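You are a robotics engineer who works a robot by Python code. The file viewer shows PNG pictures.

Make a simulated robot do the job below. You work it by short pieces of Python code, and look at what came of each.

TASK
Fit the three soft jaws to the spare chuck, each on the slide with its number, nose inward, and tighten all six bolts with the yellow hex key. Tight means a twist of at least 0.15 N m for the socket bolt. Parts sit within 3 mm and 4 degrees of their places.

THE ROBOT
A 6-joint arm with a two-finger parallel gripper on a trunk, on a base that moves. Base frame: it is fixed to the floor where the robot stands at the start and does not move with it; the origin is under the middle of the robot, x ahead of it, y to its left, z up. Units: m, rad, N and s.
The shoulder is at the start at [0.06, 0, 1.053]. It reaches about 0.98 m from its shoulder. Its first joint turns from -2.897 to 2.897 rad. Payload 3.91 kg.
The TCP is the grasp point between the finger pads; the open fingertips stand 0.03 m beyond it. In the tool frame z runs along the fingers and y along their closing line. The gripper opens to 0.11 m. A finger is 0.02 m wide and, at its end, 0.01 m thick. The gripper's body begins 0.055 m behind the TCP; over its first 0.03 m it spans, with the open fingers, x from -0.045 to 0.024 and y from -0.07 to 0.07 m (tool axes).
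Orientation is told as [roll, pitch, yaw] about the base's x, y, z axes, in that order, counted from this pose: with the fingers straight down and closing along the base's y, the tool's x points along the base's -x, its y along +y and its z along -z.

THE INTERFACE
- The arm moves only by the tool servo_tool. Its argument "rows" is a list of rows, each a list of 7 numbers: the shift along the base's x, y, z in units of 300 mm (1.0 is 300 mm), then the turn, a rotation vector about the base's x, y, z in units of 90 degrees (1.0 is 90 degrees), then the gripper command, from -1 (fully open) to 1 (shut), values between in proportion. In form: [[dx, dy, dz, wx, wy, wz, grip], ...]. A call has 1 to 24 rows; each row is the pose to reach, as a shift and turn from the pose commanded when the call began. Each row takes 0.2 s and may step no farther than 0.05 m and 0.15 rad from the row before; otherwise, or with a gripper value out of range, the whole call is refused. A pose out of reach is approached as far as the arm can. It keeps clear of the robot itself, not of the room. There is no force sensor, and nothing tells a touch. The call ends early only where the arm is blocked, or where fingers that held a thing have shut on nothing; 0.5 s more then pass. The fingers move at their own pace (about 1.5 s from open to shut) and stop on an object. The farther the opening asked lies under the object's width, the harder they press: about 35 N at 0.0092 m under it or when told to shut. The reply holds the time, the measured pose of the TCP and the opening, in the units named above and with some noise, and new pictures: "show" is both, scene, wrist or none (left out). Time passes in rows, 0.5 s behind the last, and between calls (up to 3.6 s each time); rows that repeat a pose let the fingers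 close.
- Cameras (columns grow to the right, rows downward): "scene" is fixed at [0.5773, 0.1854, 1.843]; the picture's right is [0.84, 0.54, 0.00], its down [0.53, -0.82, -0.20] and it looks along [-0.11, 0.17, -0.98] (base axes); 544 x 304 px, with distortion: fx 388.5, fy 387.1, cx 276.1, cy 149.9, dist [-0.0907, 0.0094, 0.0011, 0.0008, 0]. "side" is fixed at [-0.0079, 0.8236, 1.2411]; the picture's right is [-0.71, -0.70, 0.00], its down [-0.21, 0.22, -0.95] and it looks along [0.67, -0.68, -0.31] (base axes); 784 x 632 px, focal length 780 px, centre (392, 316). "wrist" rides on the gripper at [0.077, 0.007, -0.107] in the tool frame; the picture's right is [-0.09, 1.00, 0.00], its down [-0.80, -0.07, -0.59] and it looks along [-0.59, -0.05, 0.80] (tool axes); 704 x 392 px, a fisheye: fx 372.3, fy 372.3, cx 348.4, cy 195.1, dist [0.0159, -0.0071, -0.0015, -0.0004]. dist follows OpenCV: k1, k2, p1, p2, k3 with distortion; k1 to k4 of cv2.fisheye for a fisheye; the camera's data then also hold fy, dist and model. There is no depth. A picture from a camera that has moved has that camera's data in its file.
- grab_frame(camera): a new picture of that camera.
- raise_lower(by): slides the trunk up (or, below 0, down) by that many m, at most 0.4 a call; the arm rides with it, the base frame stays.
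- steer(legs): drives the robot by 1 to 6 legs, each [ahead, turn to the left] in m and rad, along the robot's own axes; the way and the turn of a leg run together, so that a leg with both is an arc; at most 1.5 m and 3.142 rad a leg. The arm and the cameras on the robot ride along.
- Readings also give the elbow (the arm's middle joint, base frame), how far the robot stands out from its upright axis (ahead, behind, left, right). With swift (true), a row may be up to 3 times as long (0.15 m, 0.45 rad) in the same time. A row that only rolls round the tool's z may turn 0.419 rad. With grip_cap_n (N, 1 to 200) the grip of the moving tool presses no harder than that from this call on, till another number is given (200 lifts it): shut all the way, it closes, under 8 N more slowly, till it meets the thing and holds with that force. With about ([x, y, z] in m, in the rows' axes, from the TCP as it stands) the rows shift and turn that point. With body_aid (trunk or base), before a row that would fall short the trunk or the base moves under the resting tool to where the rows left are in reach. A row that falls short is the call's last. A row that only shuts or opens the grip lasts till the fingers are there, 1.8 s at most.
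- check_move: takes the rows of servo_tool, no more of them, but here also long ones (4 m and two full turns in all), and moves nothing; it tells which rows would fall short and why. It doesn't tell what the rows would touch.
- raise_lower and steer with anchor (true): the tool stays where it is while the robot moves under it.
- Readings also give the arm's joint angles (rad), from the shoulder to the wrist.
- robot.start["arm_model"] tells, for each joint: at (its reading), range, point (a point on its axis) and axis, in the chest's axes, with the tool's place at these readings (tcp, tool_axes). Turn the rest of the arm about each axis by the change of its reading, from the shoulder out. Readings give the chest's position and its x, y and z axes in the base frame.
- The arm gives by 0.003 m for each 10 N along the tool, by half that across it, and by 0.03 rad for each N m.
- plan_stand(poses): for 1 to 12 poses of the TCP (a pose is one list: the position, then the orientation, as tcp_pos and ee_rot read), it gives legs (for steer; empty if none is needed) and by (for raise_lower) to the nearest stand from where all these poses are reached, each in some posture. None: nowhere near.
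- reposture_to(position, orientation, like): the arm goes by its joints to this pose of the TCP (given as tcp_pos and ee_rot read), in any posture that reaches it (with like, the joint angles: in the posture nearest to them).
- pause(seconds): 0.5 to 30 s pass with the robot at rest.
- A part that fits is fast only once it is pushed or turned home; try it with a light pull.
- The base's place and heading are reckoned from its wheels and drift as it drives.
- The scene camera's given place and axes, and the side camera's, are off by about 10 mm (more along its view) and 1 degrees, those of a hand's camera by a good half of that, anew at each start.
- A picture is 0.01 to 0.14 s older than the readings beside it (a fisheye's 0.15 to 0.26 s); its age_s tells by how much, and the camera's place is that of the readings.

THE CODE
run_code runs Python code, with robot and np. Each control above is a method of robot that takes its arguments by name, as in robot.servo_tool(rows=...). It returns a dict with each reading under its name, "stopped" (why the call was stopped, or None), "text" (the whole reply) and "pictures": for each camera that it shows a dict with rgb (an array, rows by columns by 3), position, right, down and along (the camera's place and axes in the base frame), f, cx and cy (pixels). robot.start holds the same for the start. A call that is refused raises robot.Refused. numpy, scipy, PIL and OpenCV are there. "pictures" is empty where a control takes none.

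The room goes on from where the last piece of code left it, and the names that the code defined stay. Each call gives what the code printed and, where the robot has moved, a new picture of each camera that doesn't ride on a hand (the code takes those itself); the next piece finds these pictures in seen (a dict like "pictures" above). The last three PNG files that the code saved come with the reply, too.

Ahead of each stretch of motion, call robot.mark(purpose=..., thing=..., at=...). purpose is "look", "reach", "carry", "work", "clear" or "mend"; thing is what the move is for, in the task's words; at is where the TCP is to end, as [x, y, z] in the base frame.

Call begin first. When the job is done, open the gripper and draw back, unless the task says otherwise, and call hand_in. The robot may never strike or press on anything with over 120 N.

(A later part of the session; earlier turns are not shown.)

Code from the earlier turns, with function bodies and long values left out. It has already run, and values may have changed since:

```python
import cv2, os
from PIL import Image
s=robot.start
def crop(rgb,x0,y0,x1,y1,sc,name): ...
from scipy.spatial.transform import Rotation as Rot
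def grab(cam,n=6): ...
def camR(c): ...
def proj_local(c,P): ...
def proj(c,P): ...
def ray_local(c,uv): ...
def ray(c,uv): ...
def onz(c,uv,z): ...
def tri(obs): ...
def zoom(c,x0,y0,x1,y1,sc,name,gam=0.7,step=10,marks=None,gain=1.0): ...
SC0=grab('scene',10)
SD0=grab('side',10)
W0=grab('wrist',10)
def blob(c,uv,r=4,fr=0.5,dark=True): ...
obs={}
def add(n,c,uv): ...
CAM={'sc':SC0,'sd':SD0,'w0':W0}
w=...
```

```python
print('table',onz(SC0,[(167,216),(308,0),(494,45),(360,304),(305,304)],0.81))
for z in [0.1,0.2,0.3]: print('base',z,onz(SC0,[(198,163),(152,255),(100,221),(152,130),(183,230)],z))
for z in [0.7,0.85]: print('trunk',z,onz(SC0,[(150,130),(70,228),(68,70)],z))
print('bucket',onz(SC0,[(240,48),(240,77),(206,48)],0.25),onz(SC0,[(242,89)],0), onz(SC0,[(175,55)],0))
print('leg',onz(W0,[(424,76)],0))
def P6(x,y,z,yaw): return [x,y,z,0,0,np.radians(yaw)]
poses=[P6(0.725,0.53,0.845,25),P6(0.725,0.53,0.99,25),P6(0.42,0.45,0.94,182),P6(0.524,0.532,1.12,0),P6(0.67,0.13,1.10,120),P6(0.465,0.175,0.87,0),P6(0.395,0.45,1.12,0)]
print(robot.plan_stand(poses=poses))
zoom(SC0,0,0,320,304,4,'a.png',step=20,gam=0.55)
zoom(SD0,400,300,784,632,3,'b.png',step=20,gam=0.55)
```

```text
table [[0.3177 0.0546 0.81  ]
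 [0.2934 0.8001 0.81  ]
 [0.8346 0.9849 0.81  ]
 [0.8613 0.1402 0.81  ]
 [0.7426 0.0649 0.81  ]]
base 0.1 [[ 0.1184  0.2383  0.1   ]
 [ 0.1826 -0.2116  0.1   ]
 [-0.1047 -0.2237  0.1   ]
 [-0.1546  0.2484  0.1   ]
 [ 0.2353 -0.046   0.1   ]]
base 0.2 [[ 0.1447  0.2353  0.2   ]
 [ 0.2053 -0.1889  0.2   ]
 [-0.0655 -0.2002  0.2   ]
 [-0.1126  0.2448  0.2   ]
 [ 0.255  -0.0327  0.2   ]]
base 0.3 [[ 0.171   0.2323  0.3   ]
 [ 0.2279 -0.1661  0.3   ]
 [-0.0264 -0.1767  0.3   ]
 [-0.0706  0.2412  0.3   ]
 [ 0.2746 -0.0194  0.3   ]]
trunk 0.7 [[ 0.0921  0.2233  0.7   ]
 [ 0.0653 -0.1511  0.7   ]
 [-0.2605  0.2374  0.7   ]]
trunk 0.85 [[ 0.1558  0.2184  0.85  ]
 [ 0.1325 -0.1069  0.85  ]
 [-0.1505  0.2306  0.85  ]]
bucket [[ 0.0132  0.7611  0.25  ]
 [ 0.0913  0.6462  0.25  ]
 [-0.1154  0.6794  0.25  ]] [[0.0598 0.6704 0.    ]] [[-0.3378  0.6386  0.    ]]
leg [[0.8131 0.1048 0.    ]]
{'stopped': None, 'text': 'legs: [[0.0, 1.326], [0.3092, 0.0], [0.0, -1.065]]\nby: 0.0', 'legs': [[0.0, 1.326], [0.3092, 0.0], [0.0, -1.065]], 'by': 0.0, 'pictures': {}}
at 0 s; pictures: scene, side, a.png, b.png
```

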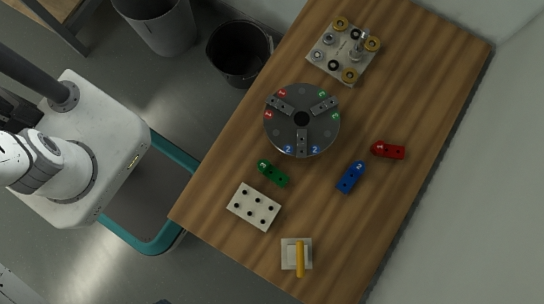

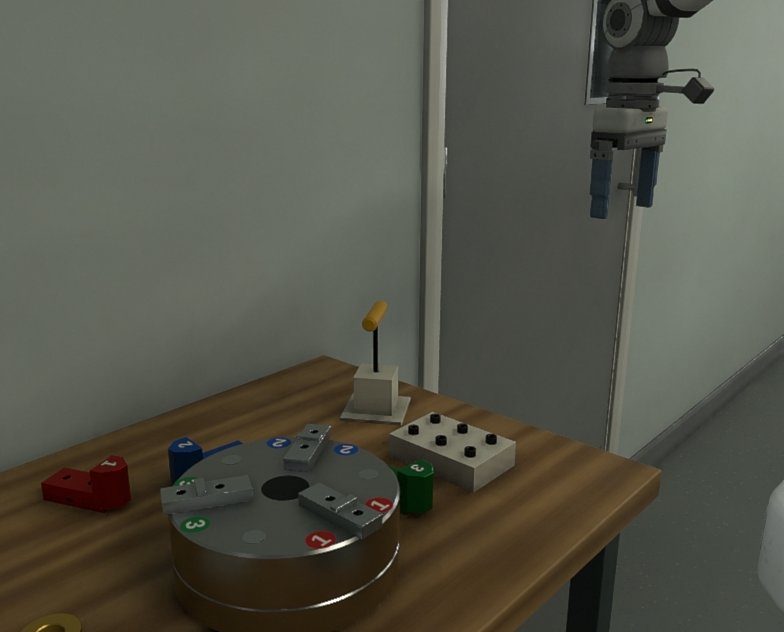

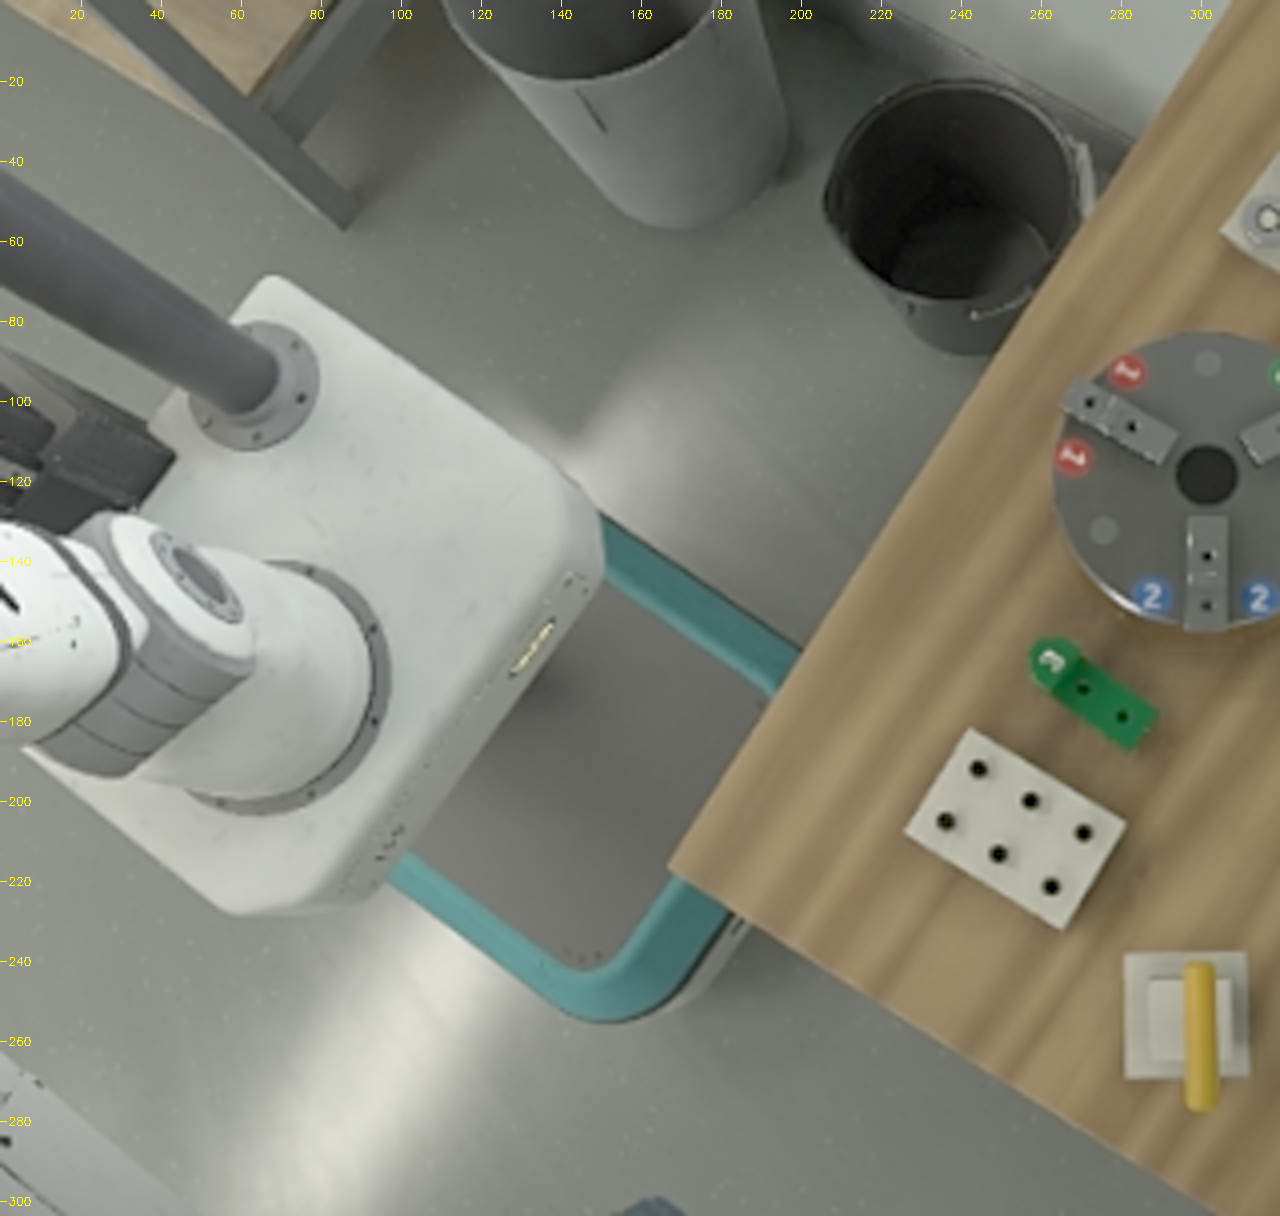

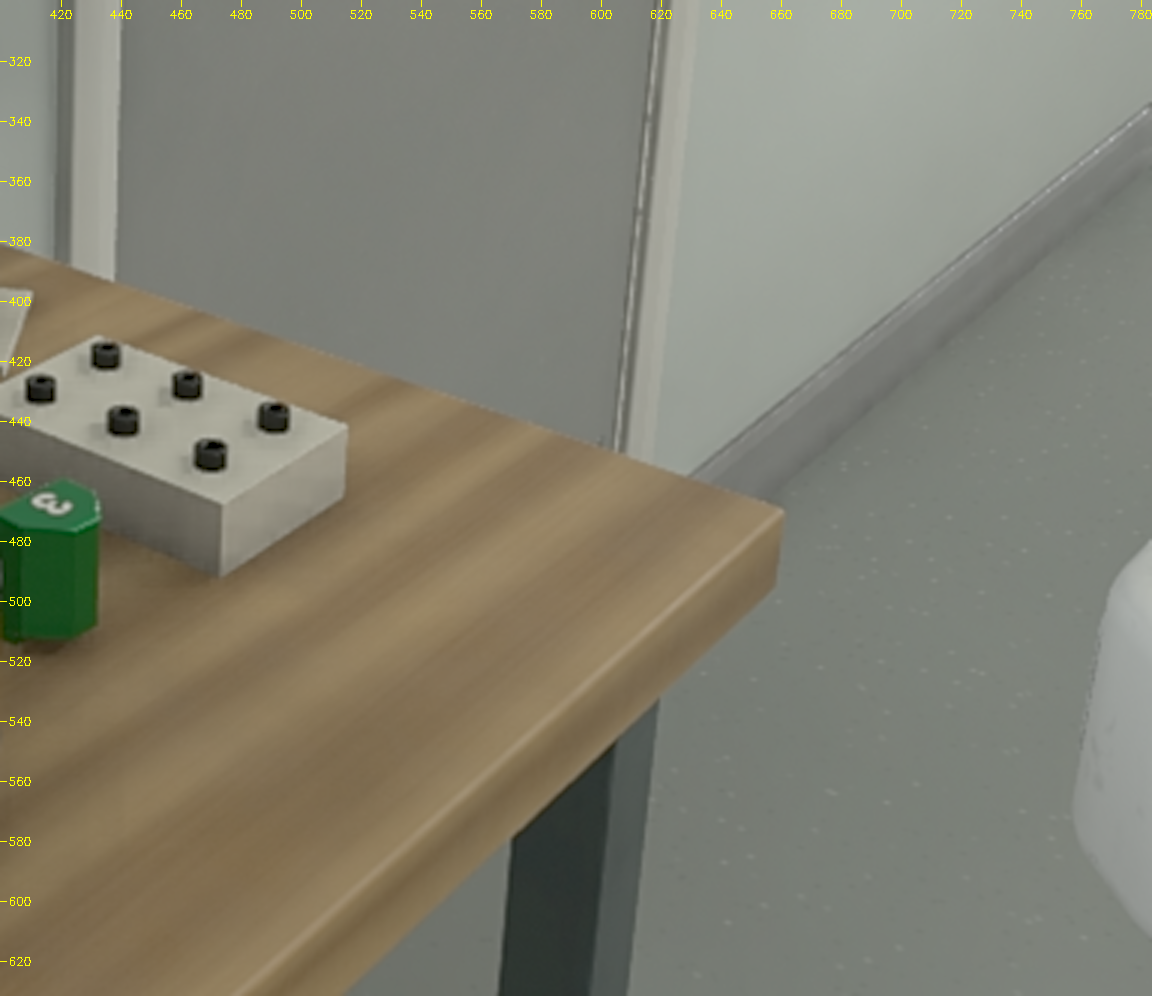

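```python
robot.mark(purpose='reach',thing='soft jaw 2 (blue)',at=[0.673,0.405,0.85])
r=robot.steer(legs=[[0,1.36],[0.22,0]])
print(r['text'])
W1=grab('wrist',8); SD1=grab('side',6)
print({k:W1[k] for k in ['position','right','down','along']})
zoom(W1,0,0,704,392,2,'a.png',step=50)
```

```text
t: 6.0
tcp_pos: [0.2725, 0.659, 1.081]
ee_rot: [-0.005, 0.002, 1.36]
grip_width: 0.1098
joint angles: [0.276, 0.161, 0.0, 1.946, -0.003, 1.035, -0.274]
elbow: [0.1171, 0.3604, 1.4395]
trunk travel left (down, up): [-0.478, 0.132]
robot x, y, heading: [0.0589, 0.2165, 1.352]
stands out: [0.534, 0.26, 0.28, 0.263]
chest position: [0.0544, 0.214, 1.0528]
chest axes: [[0.2098, 0.9778, -0.0003], [-0.9778, 0.2098, 0.0], [0.0, 0.0003, 1.0]]
{'position': array([0.2529, 0.5839, 1.1876]), 'right': array([-0.9553,  0.2956, -0.0028]), 'down': array([0.2365, 0.7696, 0.5931]), 'along': array([ 0.1775,  0.566 , -0.8051])}
at 6 s; pictures: scene, side, a.png
```

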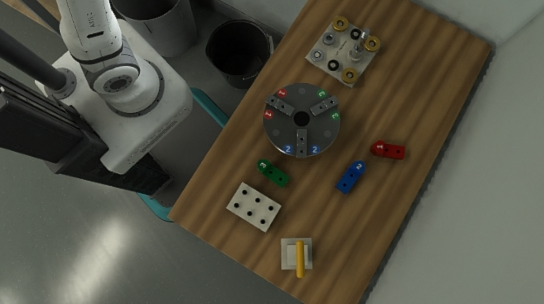

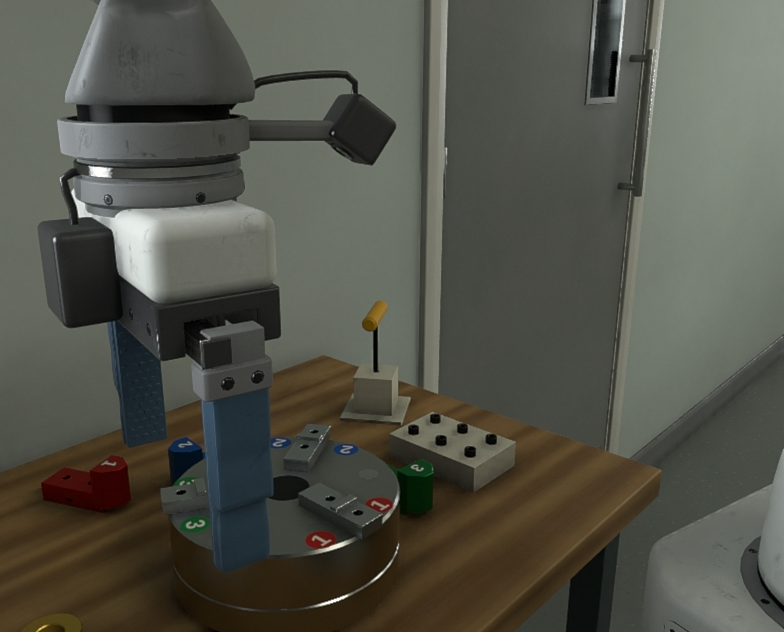

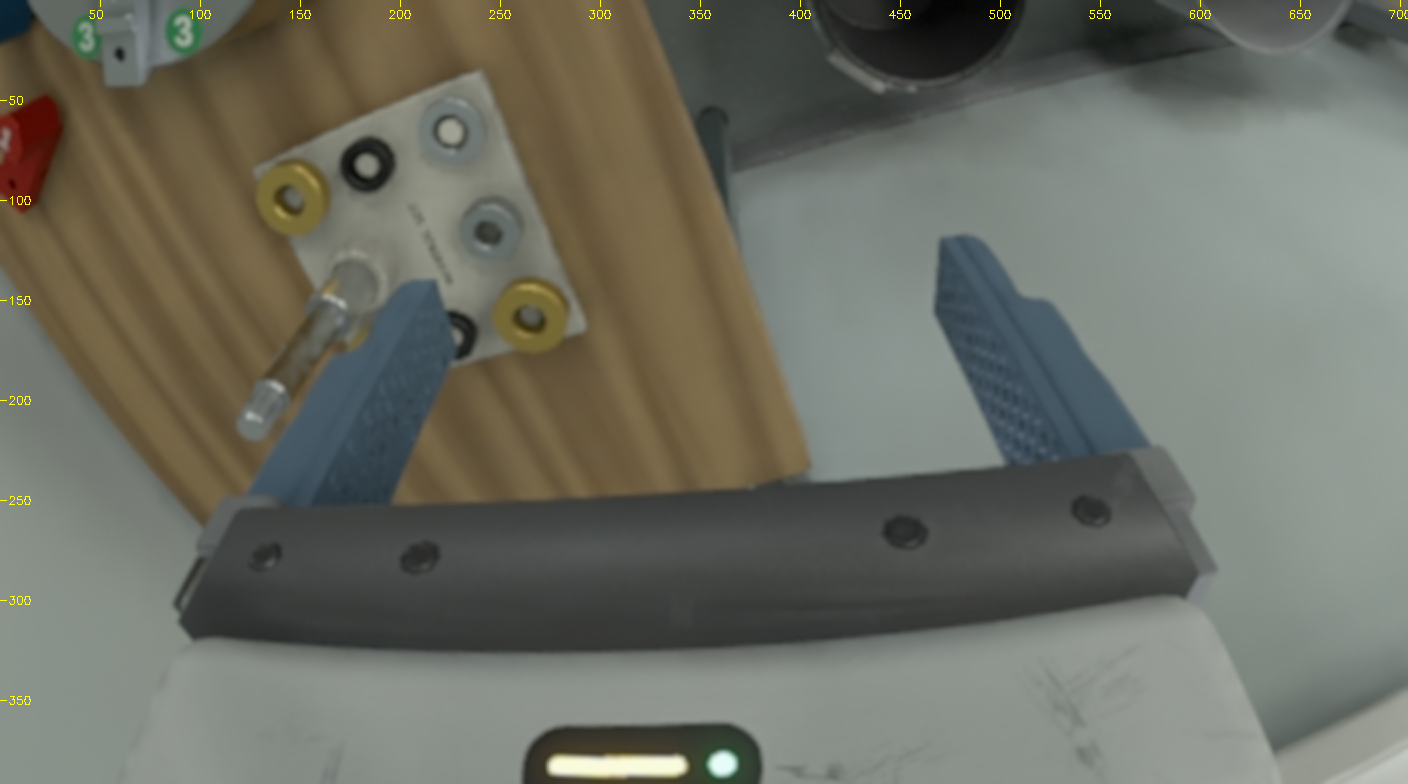

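```python
R0=np.diag([-1.,1,-1])
def Rtool(e): return Rot.from_euler('xyz',e).as_matrix()@R0
def Ryaw(deg): return Rtool([0,0,np.radians(deg)])
r1=r
for rr,c in [(s,W0),(r1,W1)]:
    R=Rtool(rr['ee_rot']); print(R.T@(c['position']-rr['tcp_pos']), (R.T@camR(c)).T.ravel())
zoom(SD1,100,300,300,590,4.5,'a.png')
zoom(W1,120,100,300,270,6,'b.png')
zoom(W1,430,90,610,260,6,'c.png')
print(onz(SC0,[blob(SC0,u,3) for u in [(351.2,175),(344.2,184.4),(386,149.4),(397.7,151),(270.4,171.8),(280,178.6)]],0.829))
```

```text
[ 0.0749  0.006  -0.1058] [-0.0869  0.9962 -0.0006 -0.8007 -0.0702 -0.5949 -0.5927 -0.0512  0.8038]
[ 0.0778  0.0029 -0.1065] [-0.0892  0.996  -0.0024 -0.8009 -0.0732 -0.5944 -0.5922 -0.0511  0.8042]
[[0.6682 0.4096 0.829 ]
 [0.6658 0.3777 0.829 ]
 [0.7117 0.5196 0.829 ]
 [0.7408 0.5331 0.829 ]
 [0.4839 0.3009 0.829 ]
 [0.516  0.2993 0.829 ]]
at 6 s; pictures: a.png, b.png, c.png
```

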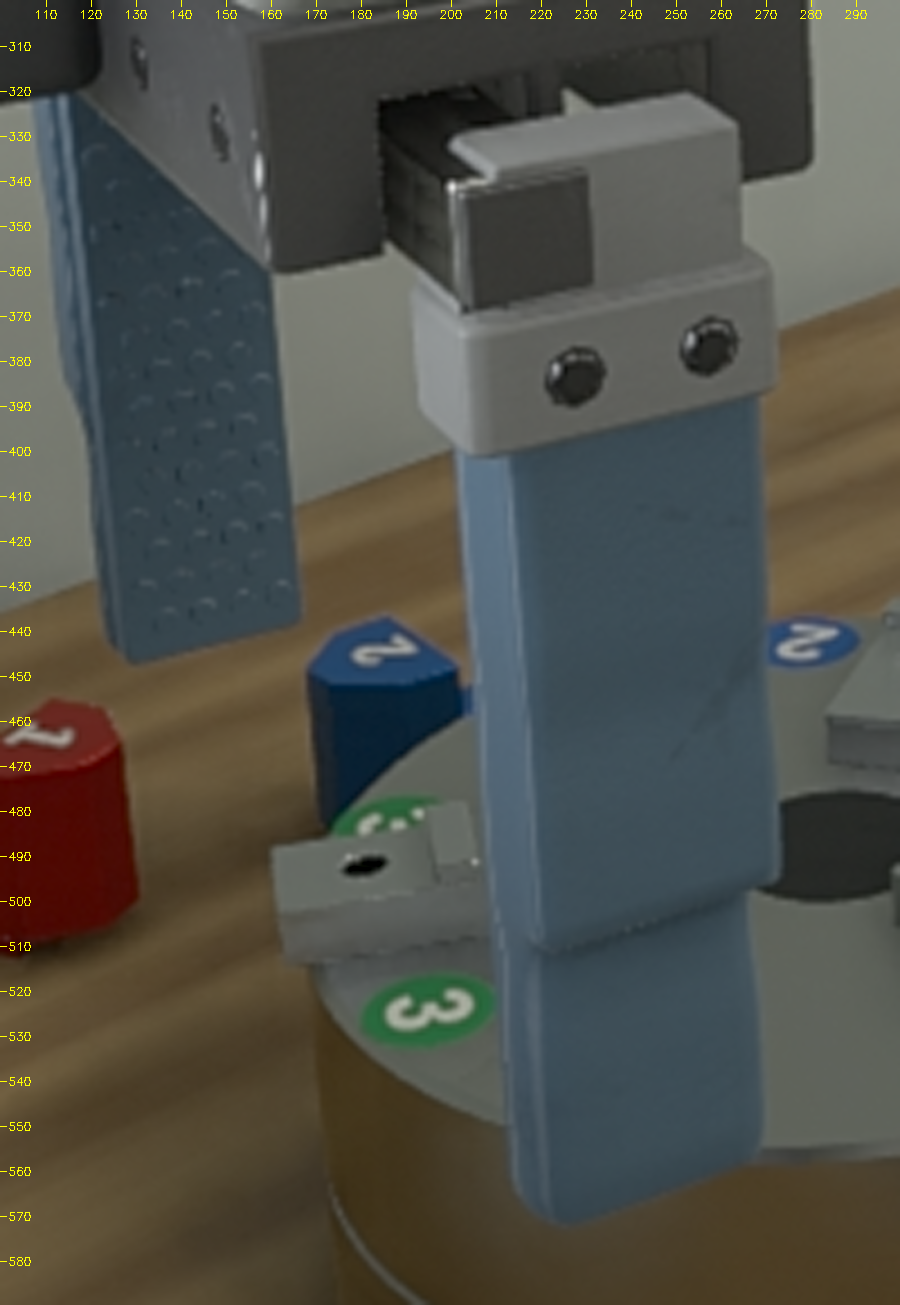

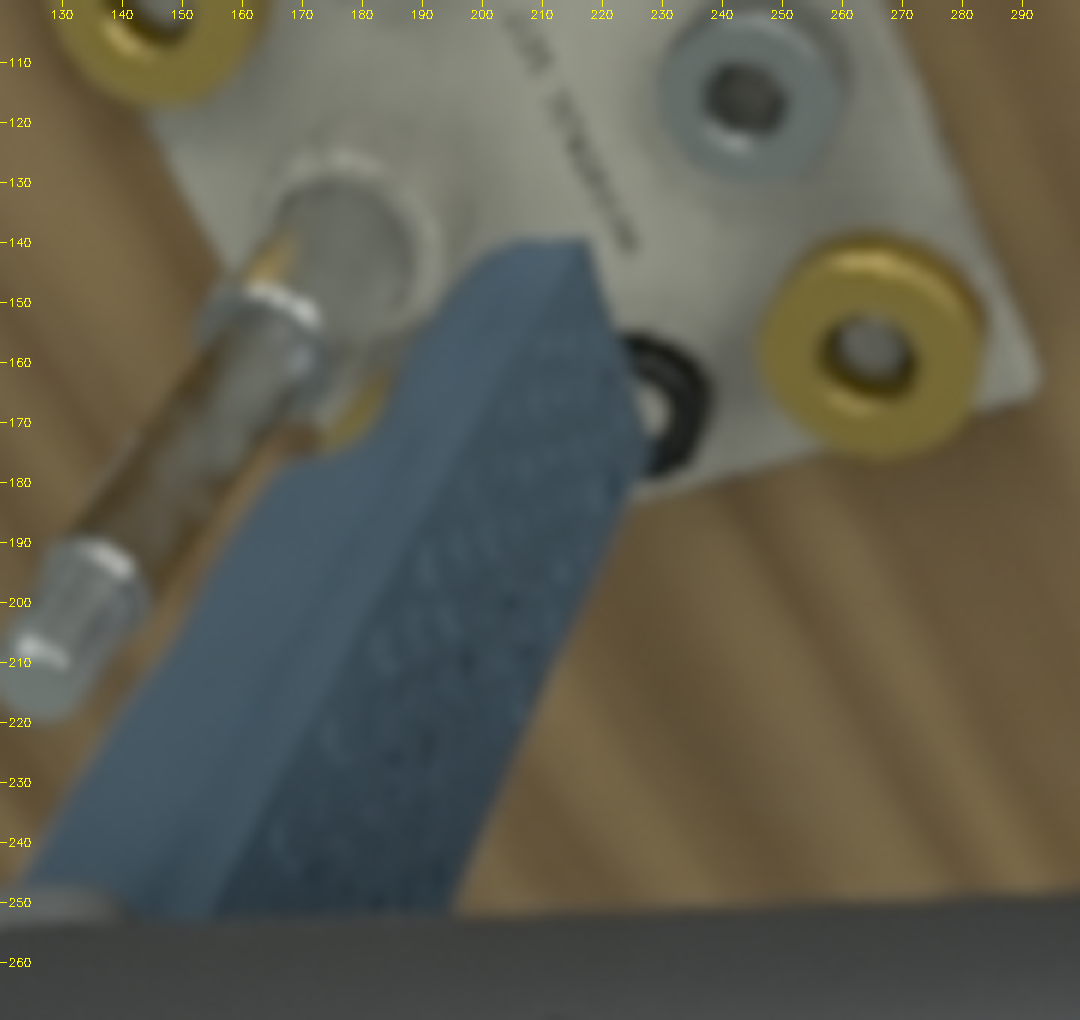

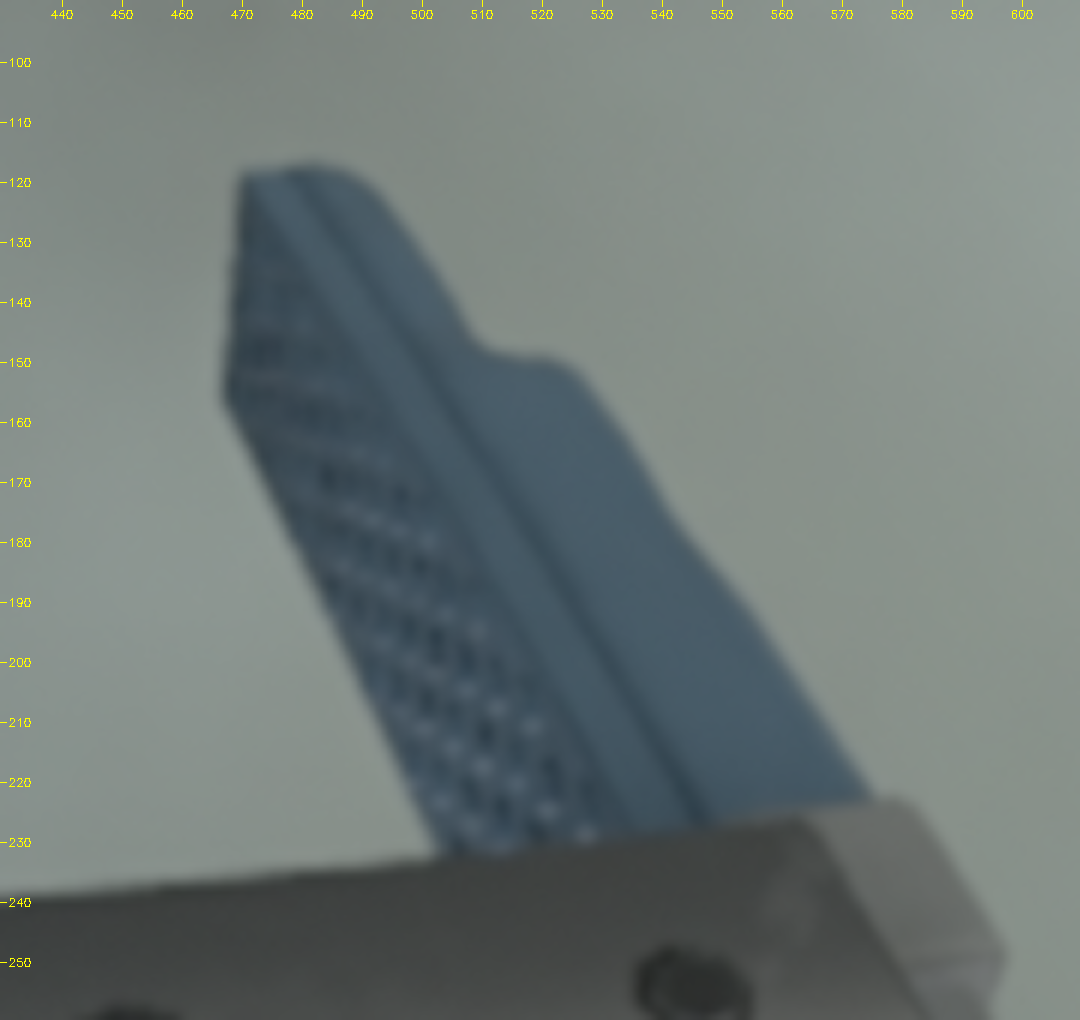

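```python
CMD=dict(p=np.array([0.2728,0.660,1.0806]),yaw=np.degrees(1.3594),w=0.11,tilt=np.zeros(2))
LOG=[]; VIEW={}
def Rc(yaw,tilt): return Rot.from_rotvec([tilt[0],tilt[1],0])*Rot.from_euler('z',yaw,degrees=True)
def gv(w): return float(np.clip(1-2*w/0.11,-1,1))
def plan(wps,blend=0.4):
    q=[np.r_[CMD['p'],CMD['yaw'],CMD['w'],CMD['tilt']]]; T=[0.]
    for wp in wps:
        a=q[-1].copy()
        if 'p' in wp: a[:3]=wp['p']
        if 'z' in wp: a[2]=wp['z']
        if 'd' in wp: a[:3]+=wp['d']
        if 'yaw' in wp: a[3]=wp['yaw']
        if 'w' in wp: a[4]=wp['w']
        if 'tilt' in wp: a[5:7]=wp['tilt']
        dt=max(np.linalg.norm(a[:3]-q[-1][:3])/wp.get('v',0.2),abs(a[3]-q[-1][3])/wp.get('om',42),wp.get('t',0.05))
        q.append(a); T.append(T[-1]+dt)
    q=np.array(q); T=np.array(T); tot=T[-1]+blend; n=int(np.ceil(tot/0.2-1e-6))
    out=[]
    for i in range(1,n+1):
        ts=i*tot/n-np.linspace(0,blend,21)
        out.append([np.interp(ts,T,q[:,k]).mean() for k in range(7)])
    return np.array(out)
def torows(Q):
    Ri=Rc(CMD['yaw'],CMD['tilt']).inv(); rows=[]
    for a in Q:
        rv=(Rc(a[3],a[5:7])*Ri).as_rotvec(); dy=np.radians(a[3]-CMD['yaw'])
        if abs(dy)>2.5 and rv[2]*dy<0:
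            n=np.linalg.norm(rv); rv=rv/n*(n-2*np.pi)
        rows.append([float(x) for x in np.r_[(a[:3]-CMD['p'])/0.3,rv/(np.pi/2),gv(a[4])]])
    return rows
def run(Q,**kw):
    for i in range(0,len(Q),24):
        ch=Q[i:i+24]
        r=robot.servo_tool(rows=torows(ch),**kw)
        a=ch[-1]; CMD.update(p=a[:3].copy(),yaw=a[3],w=a[4],tilt=a[5:7].copy())
        LOG.append((dict(CMD),{k:v for k,v in r.items() if k!='pictures'}))
        e=np.array(r['ee_rot'])
        print('t',r['t'],'n',len(ch),'cmd',CMD['p'],round(CMD['yaw'],2),'| err mm',((np.array(r['tcp_pos'])-CMD['p'])*1000).round(1),'rp',e[:2],'dyaw',round((np.degrees(e[2])-CMD['yaw']+180)%360-180,2),'w',r['grip_width'],'q7',r['joint angles'][6])
        if r['stopped']: print('STOPPED',r['text']); break
    return r
def go(*wps,blend=0.4,**kw): return run(plan(wps,blend),**kw)
def grip(w,n=1,**kw):
    a=np.r_[CMD['p'],CMD['yaw'],w,CMD['tilt']]; return run(np.array([a]*n),**kw)
def snap(name,n=8,side=True):
    w=grab('wrist',n); w['cmd']=dict(CMD); w['rd']=LOG[-1][1]; VIEW[name]=w
    if side: w['side']=grab('side',max(3,n//2))
    R=Rtool(w['rd']['ee_rot']); Rm=Rc(CMD['yaw'],CMD['tilt']).as_matrix()@R0
    print(name,'cam in tool(read)',R.T@(w['position']-w['rd']['tcp_pos']),'(cmd)',Rm.T@(w['position']-CMD['p']))
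    return w
W1['cmd']=dict(CMD); W1['rd']={k:v for k,v in r1.items() if k!='pictures'}; W1['side']=SD1; VIEW['w1']=W1
Q=plan([dict(p=[0.668,0.405,0.97],yaw=85.7,w=0.062)])
print(robot.check_move(rows=torows(Q))['text'])
r=run(Q); print(r['text'])
w=snap('w2'); zoom(w,0,0,704,392,2,'a.png',step=50)
```

```text
every row is in reach
t 9.5 n 15 cmd [0.668 0.405 0.97 ] 85.7 | err mm [-0.1 -1.6  0.5] rp [-0.003  0.   ] dyaw 0.07 w 0.0629 q7 -1.281
t: 9.5
tcp_pos: [0.6679, 0.4034, 0.9705]
ee_rot: [-0.003, 0.0, 1.497]
grip_width: 0.0629
joint angles: [1.143, 0.681, 0.0, 1.45, 0.0, 1.007, -1.281]
elbow: [0.3395, 0.331, 1.341]
joints allow a turn about the tool's z of: [4.189, -1.745]
trunk travel left (down, up): [-0.478, 0.132]
robot x, y, heading: [0.0589, 0.2164, 1.352]
stands out: [0.368, 0.26, 0.28, 0.618]
chest position: [0.0545, 0.2138, 1.0528]
chest axes: [[0.2099, 0.9777, -0.0001], [-0.9777, 0.2099, 0.0], [0.0001, 0.0001, 1.0]]
w2 cam in tool(read) [ 0.0776  0.0052 -0.1068] (cmd) [ 0.0792  0.0054 -0.1073]
at 10 s; pictures: scene, side, a.png
```

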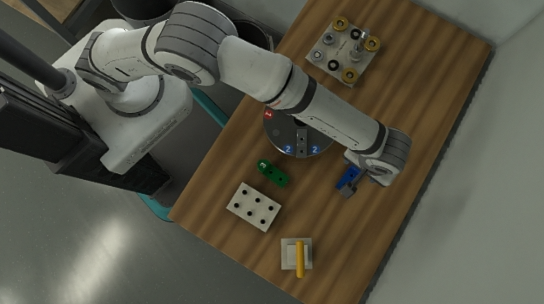

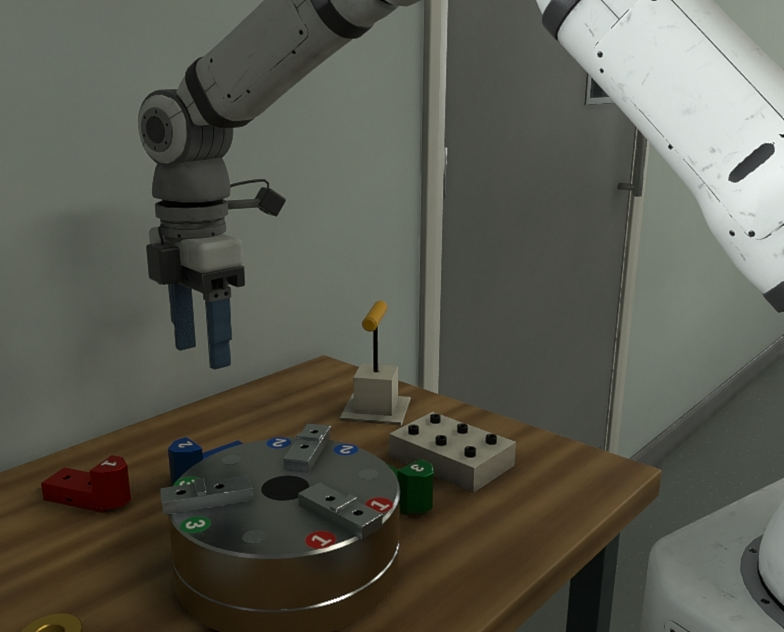

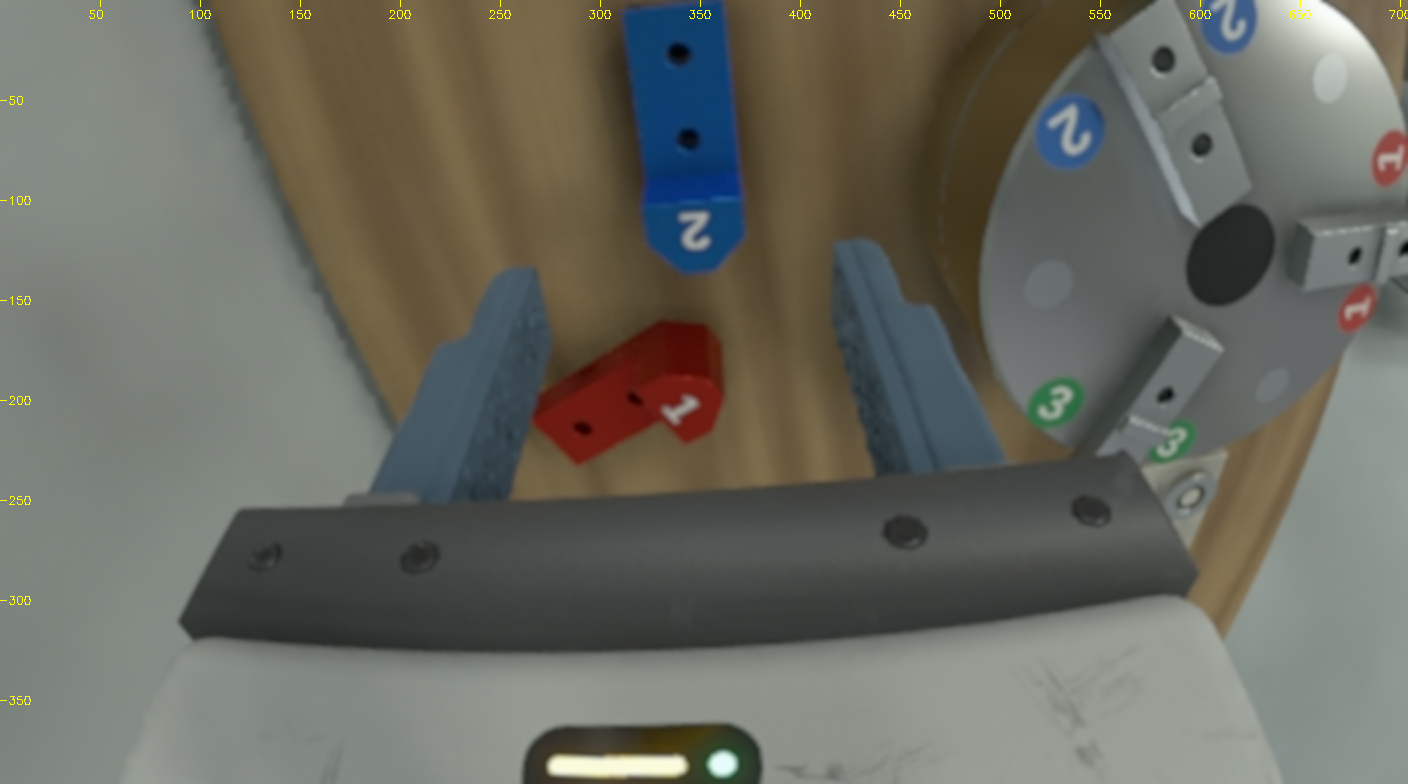

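```python
w=VIEW['w2']
zoom(w,240,0,450,240,5,'a.png',gam=0.55)
zoom(w,480,0,704,250,5,'b.png')
zoom(w['side'],140,230,270,390,8,'c.png')
```

```text
at 10 s; pictures: a.png, b.png, c.png
```

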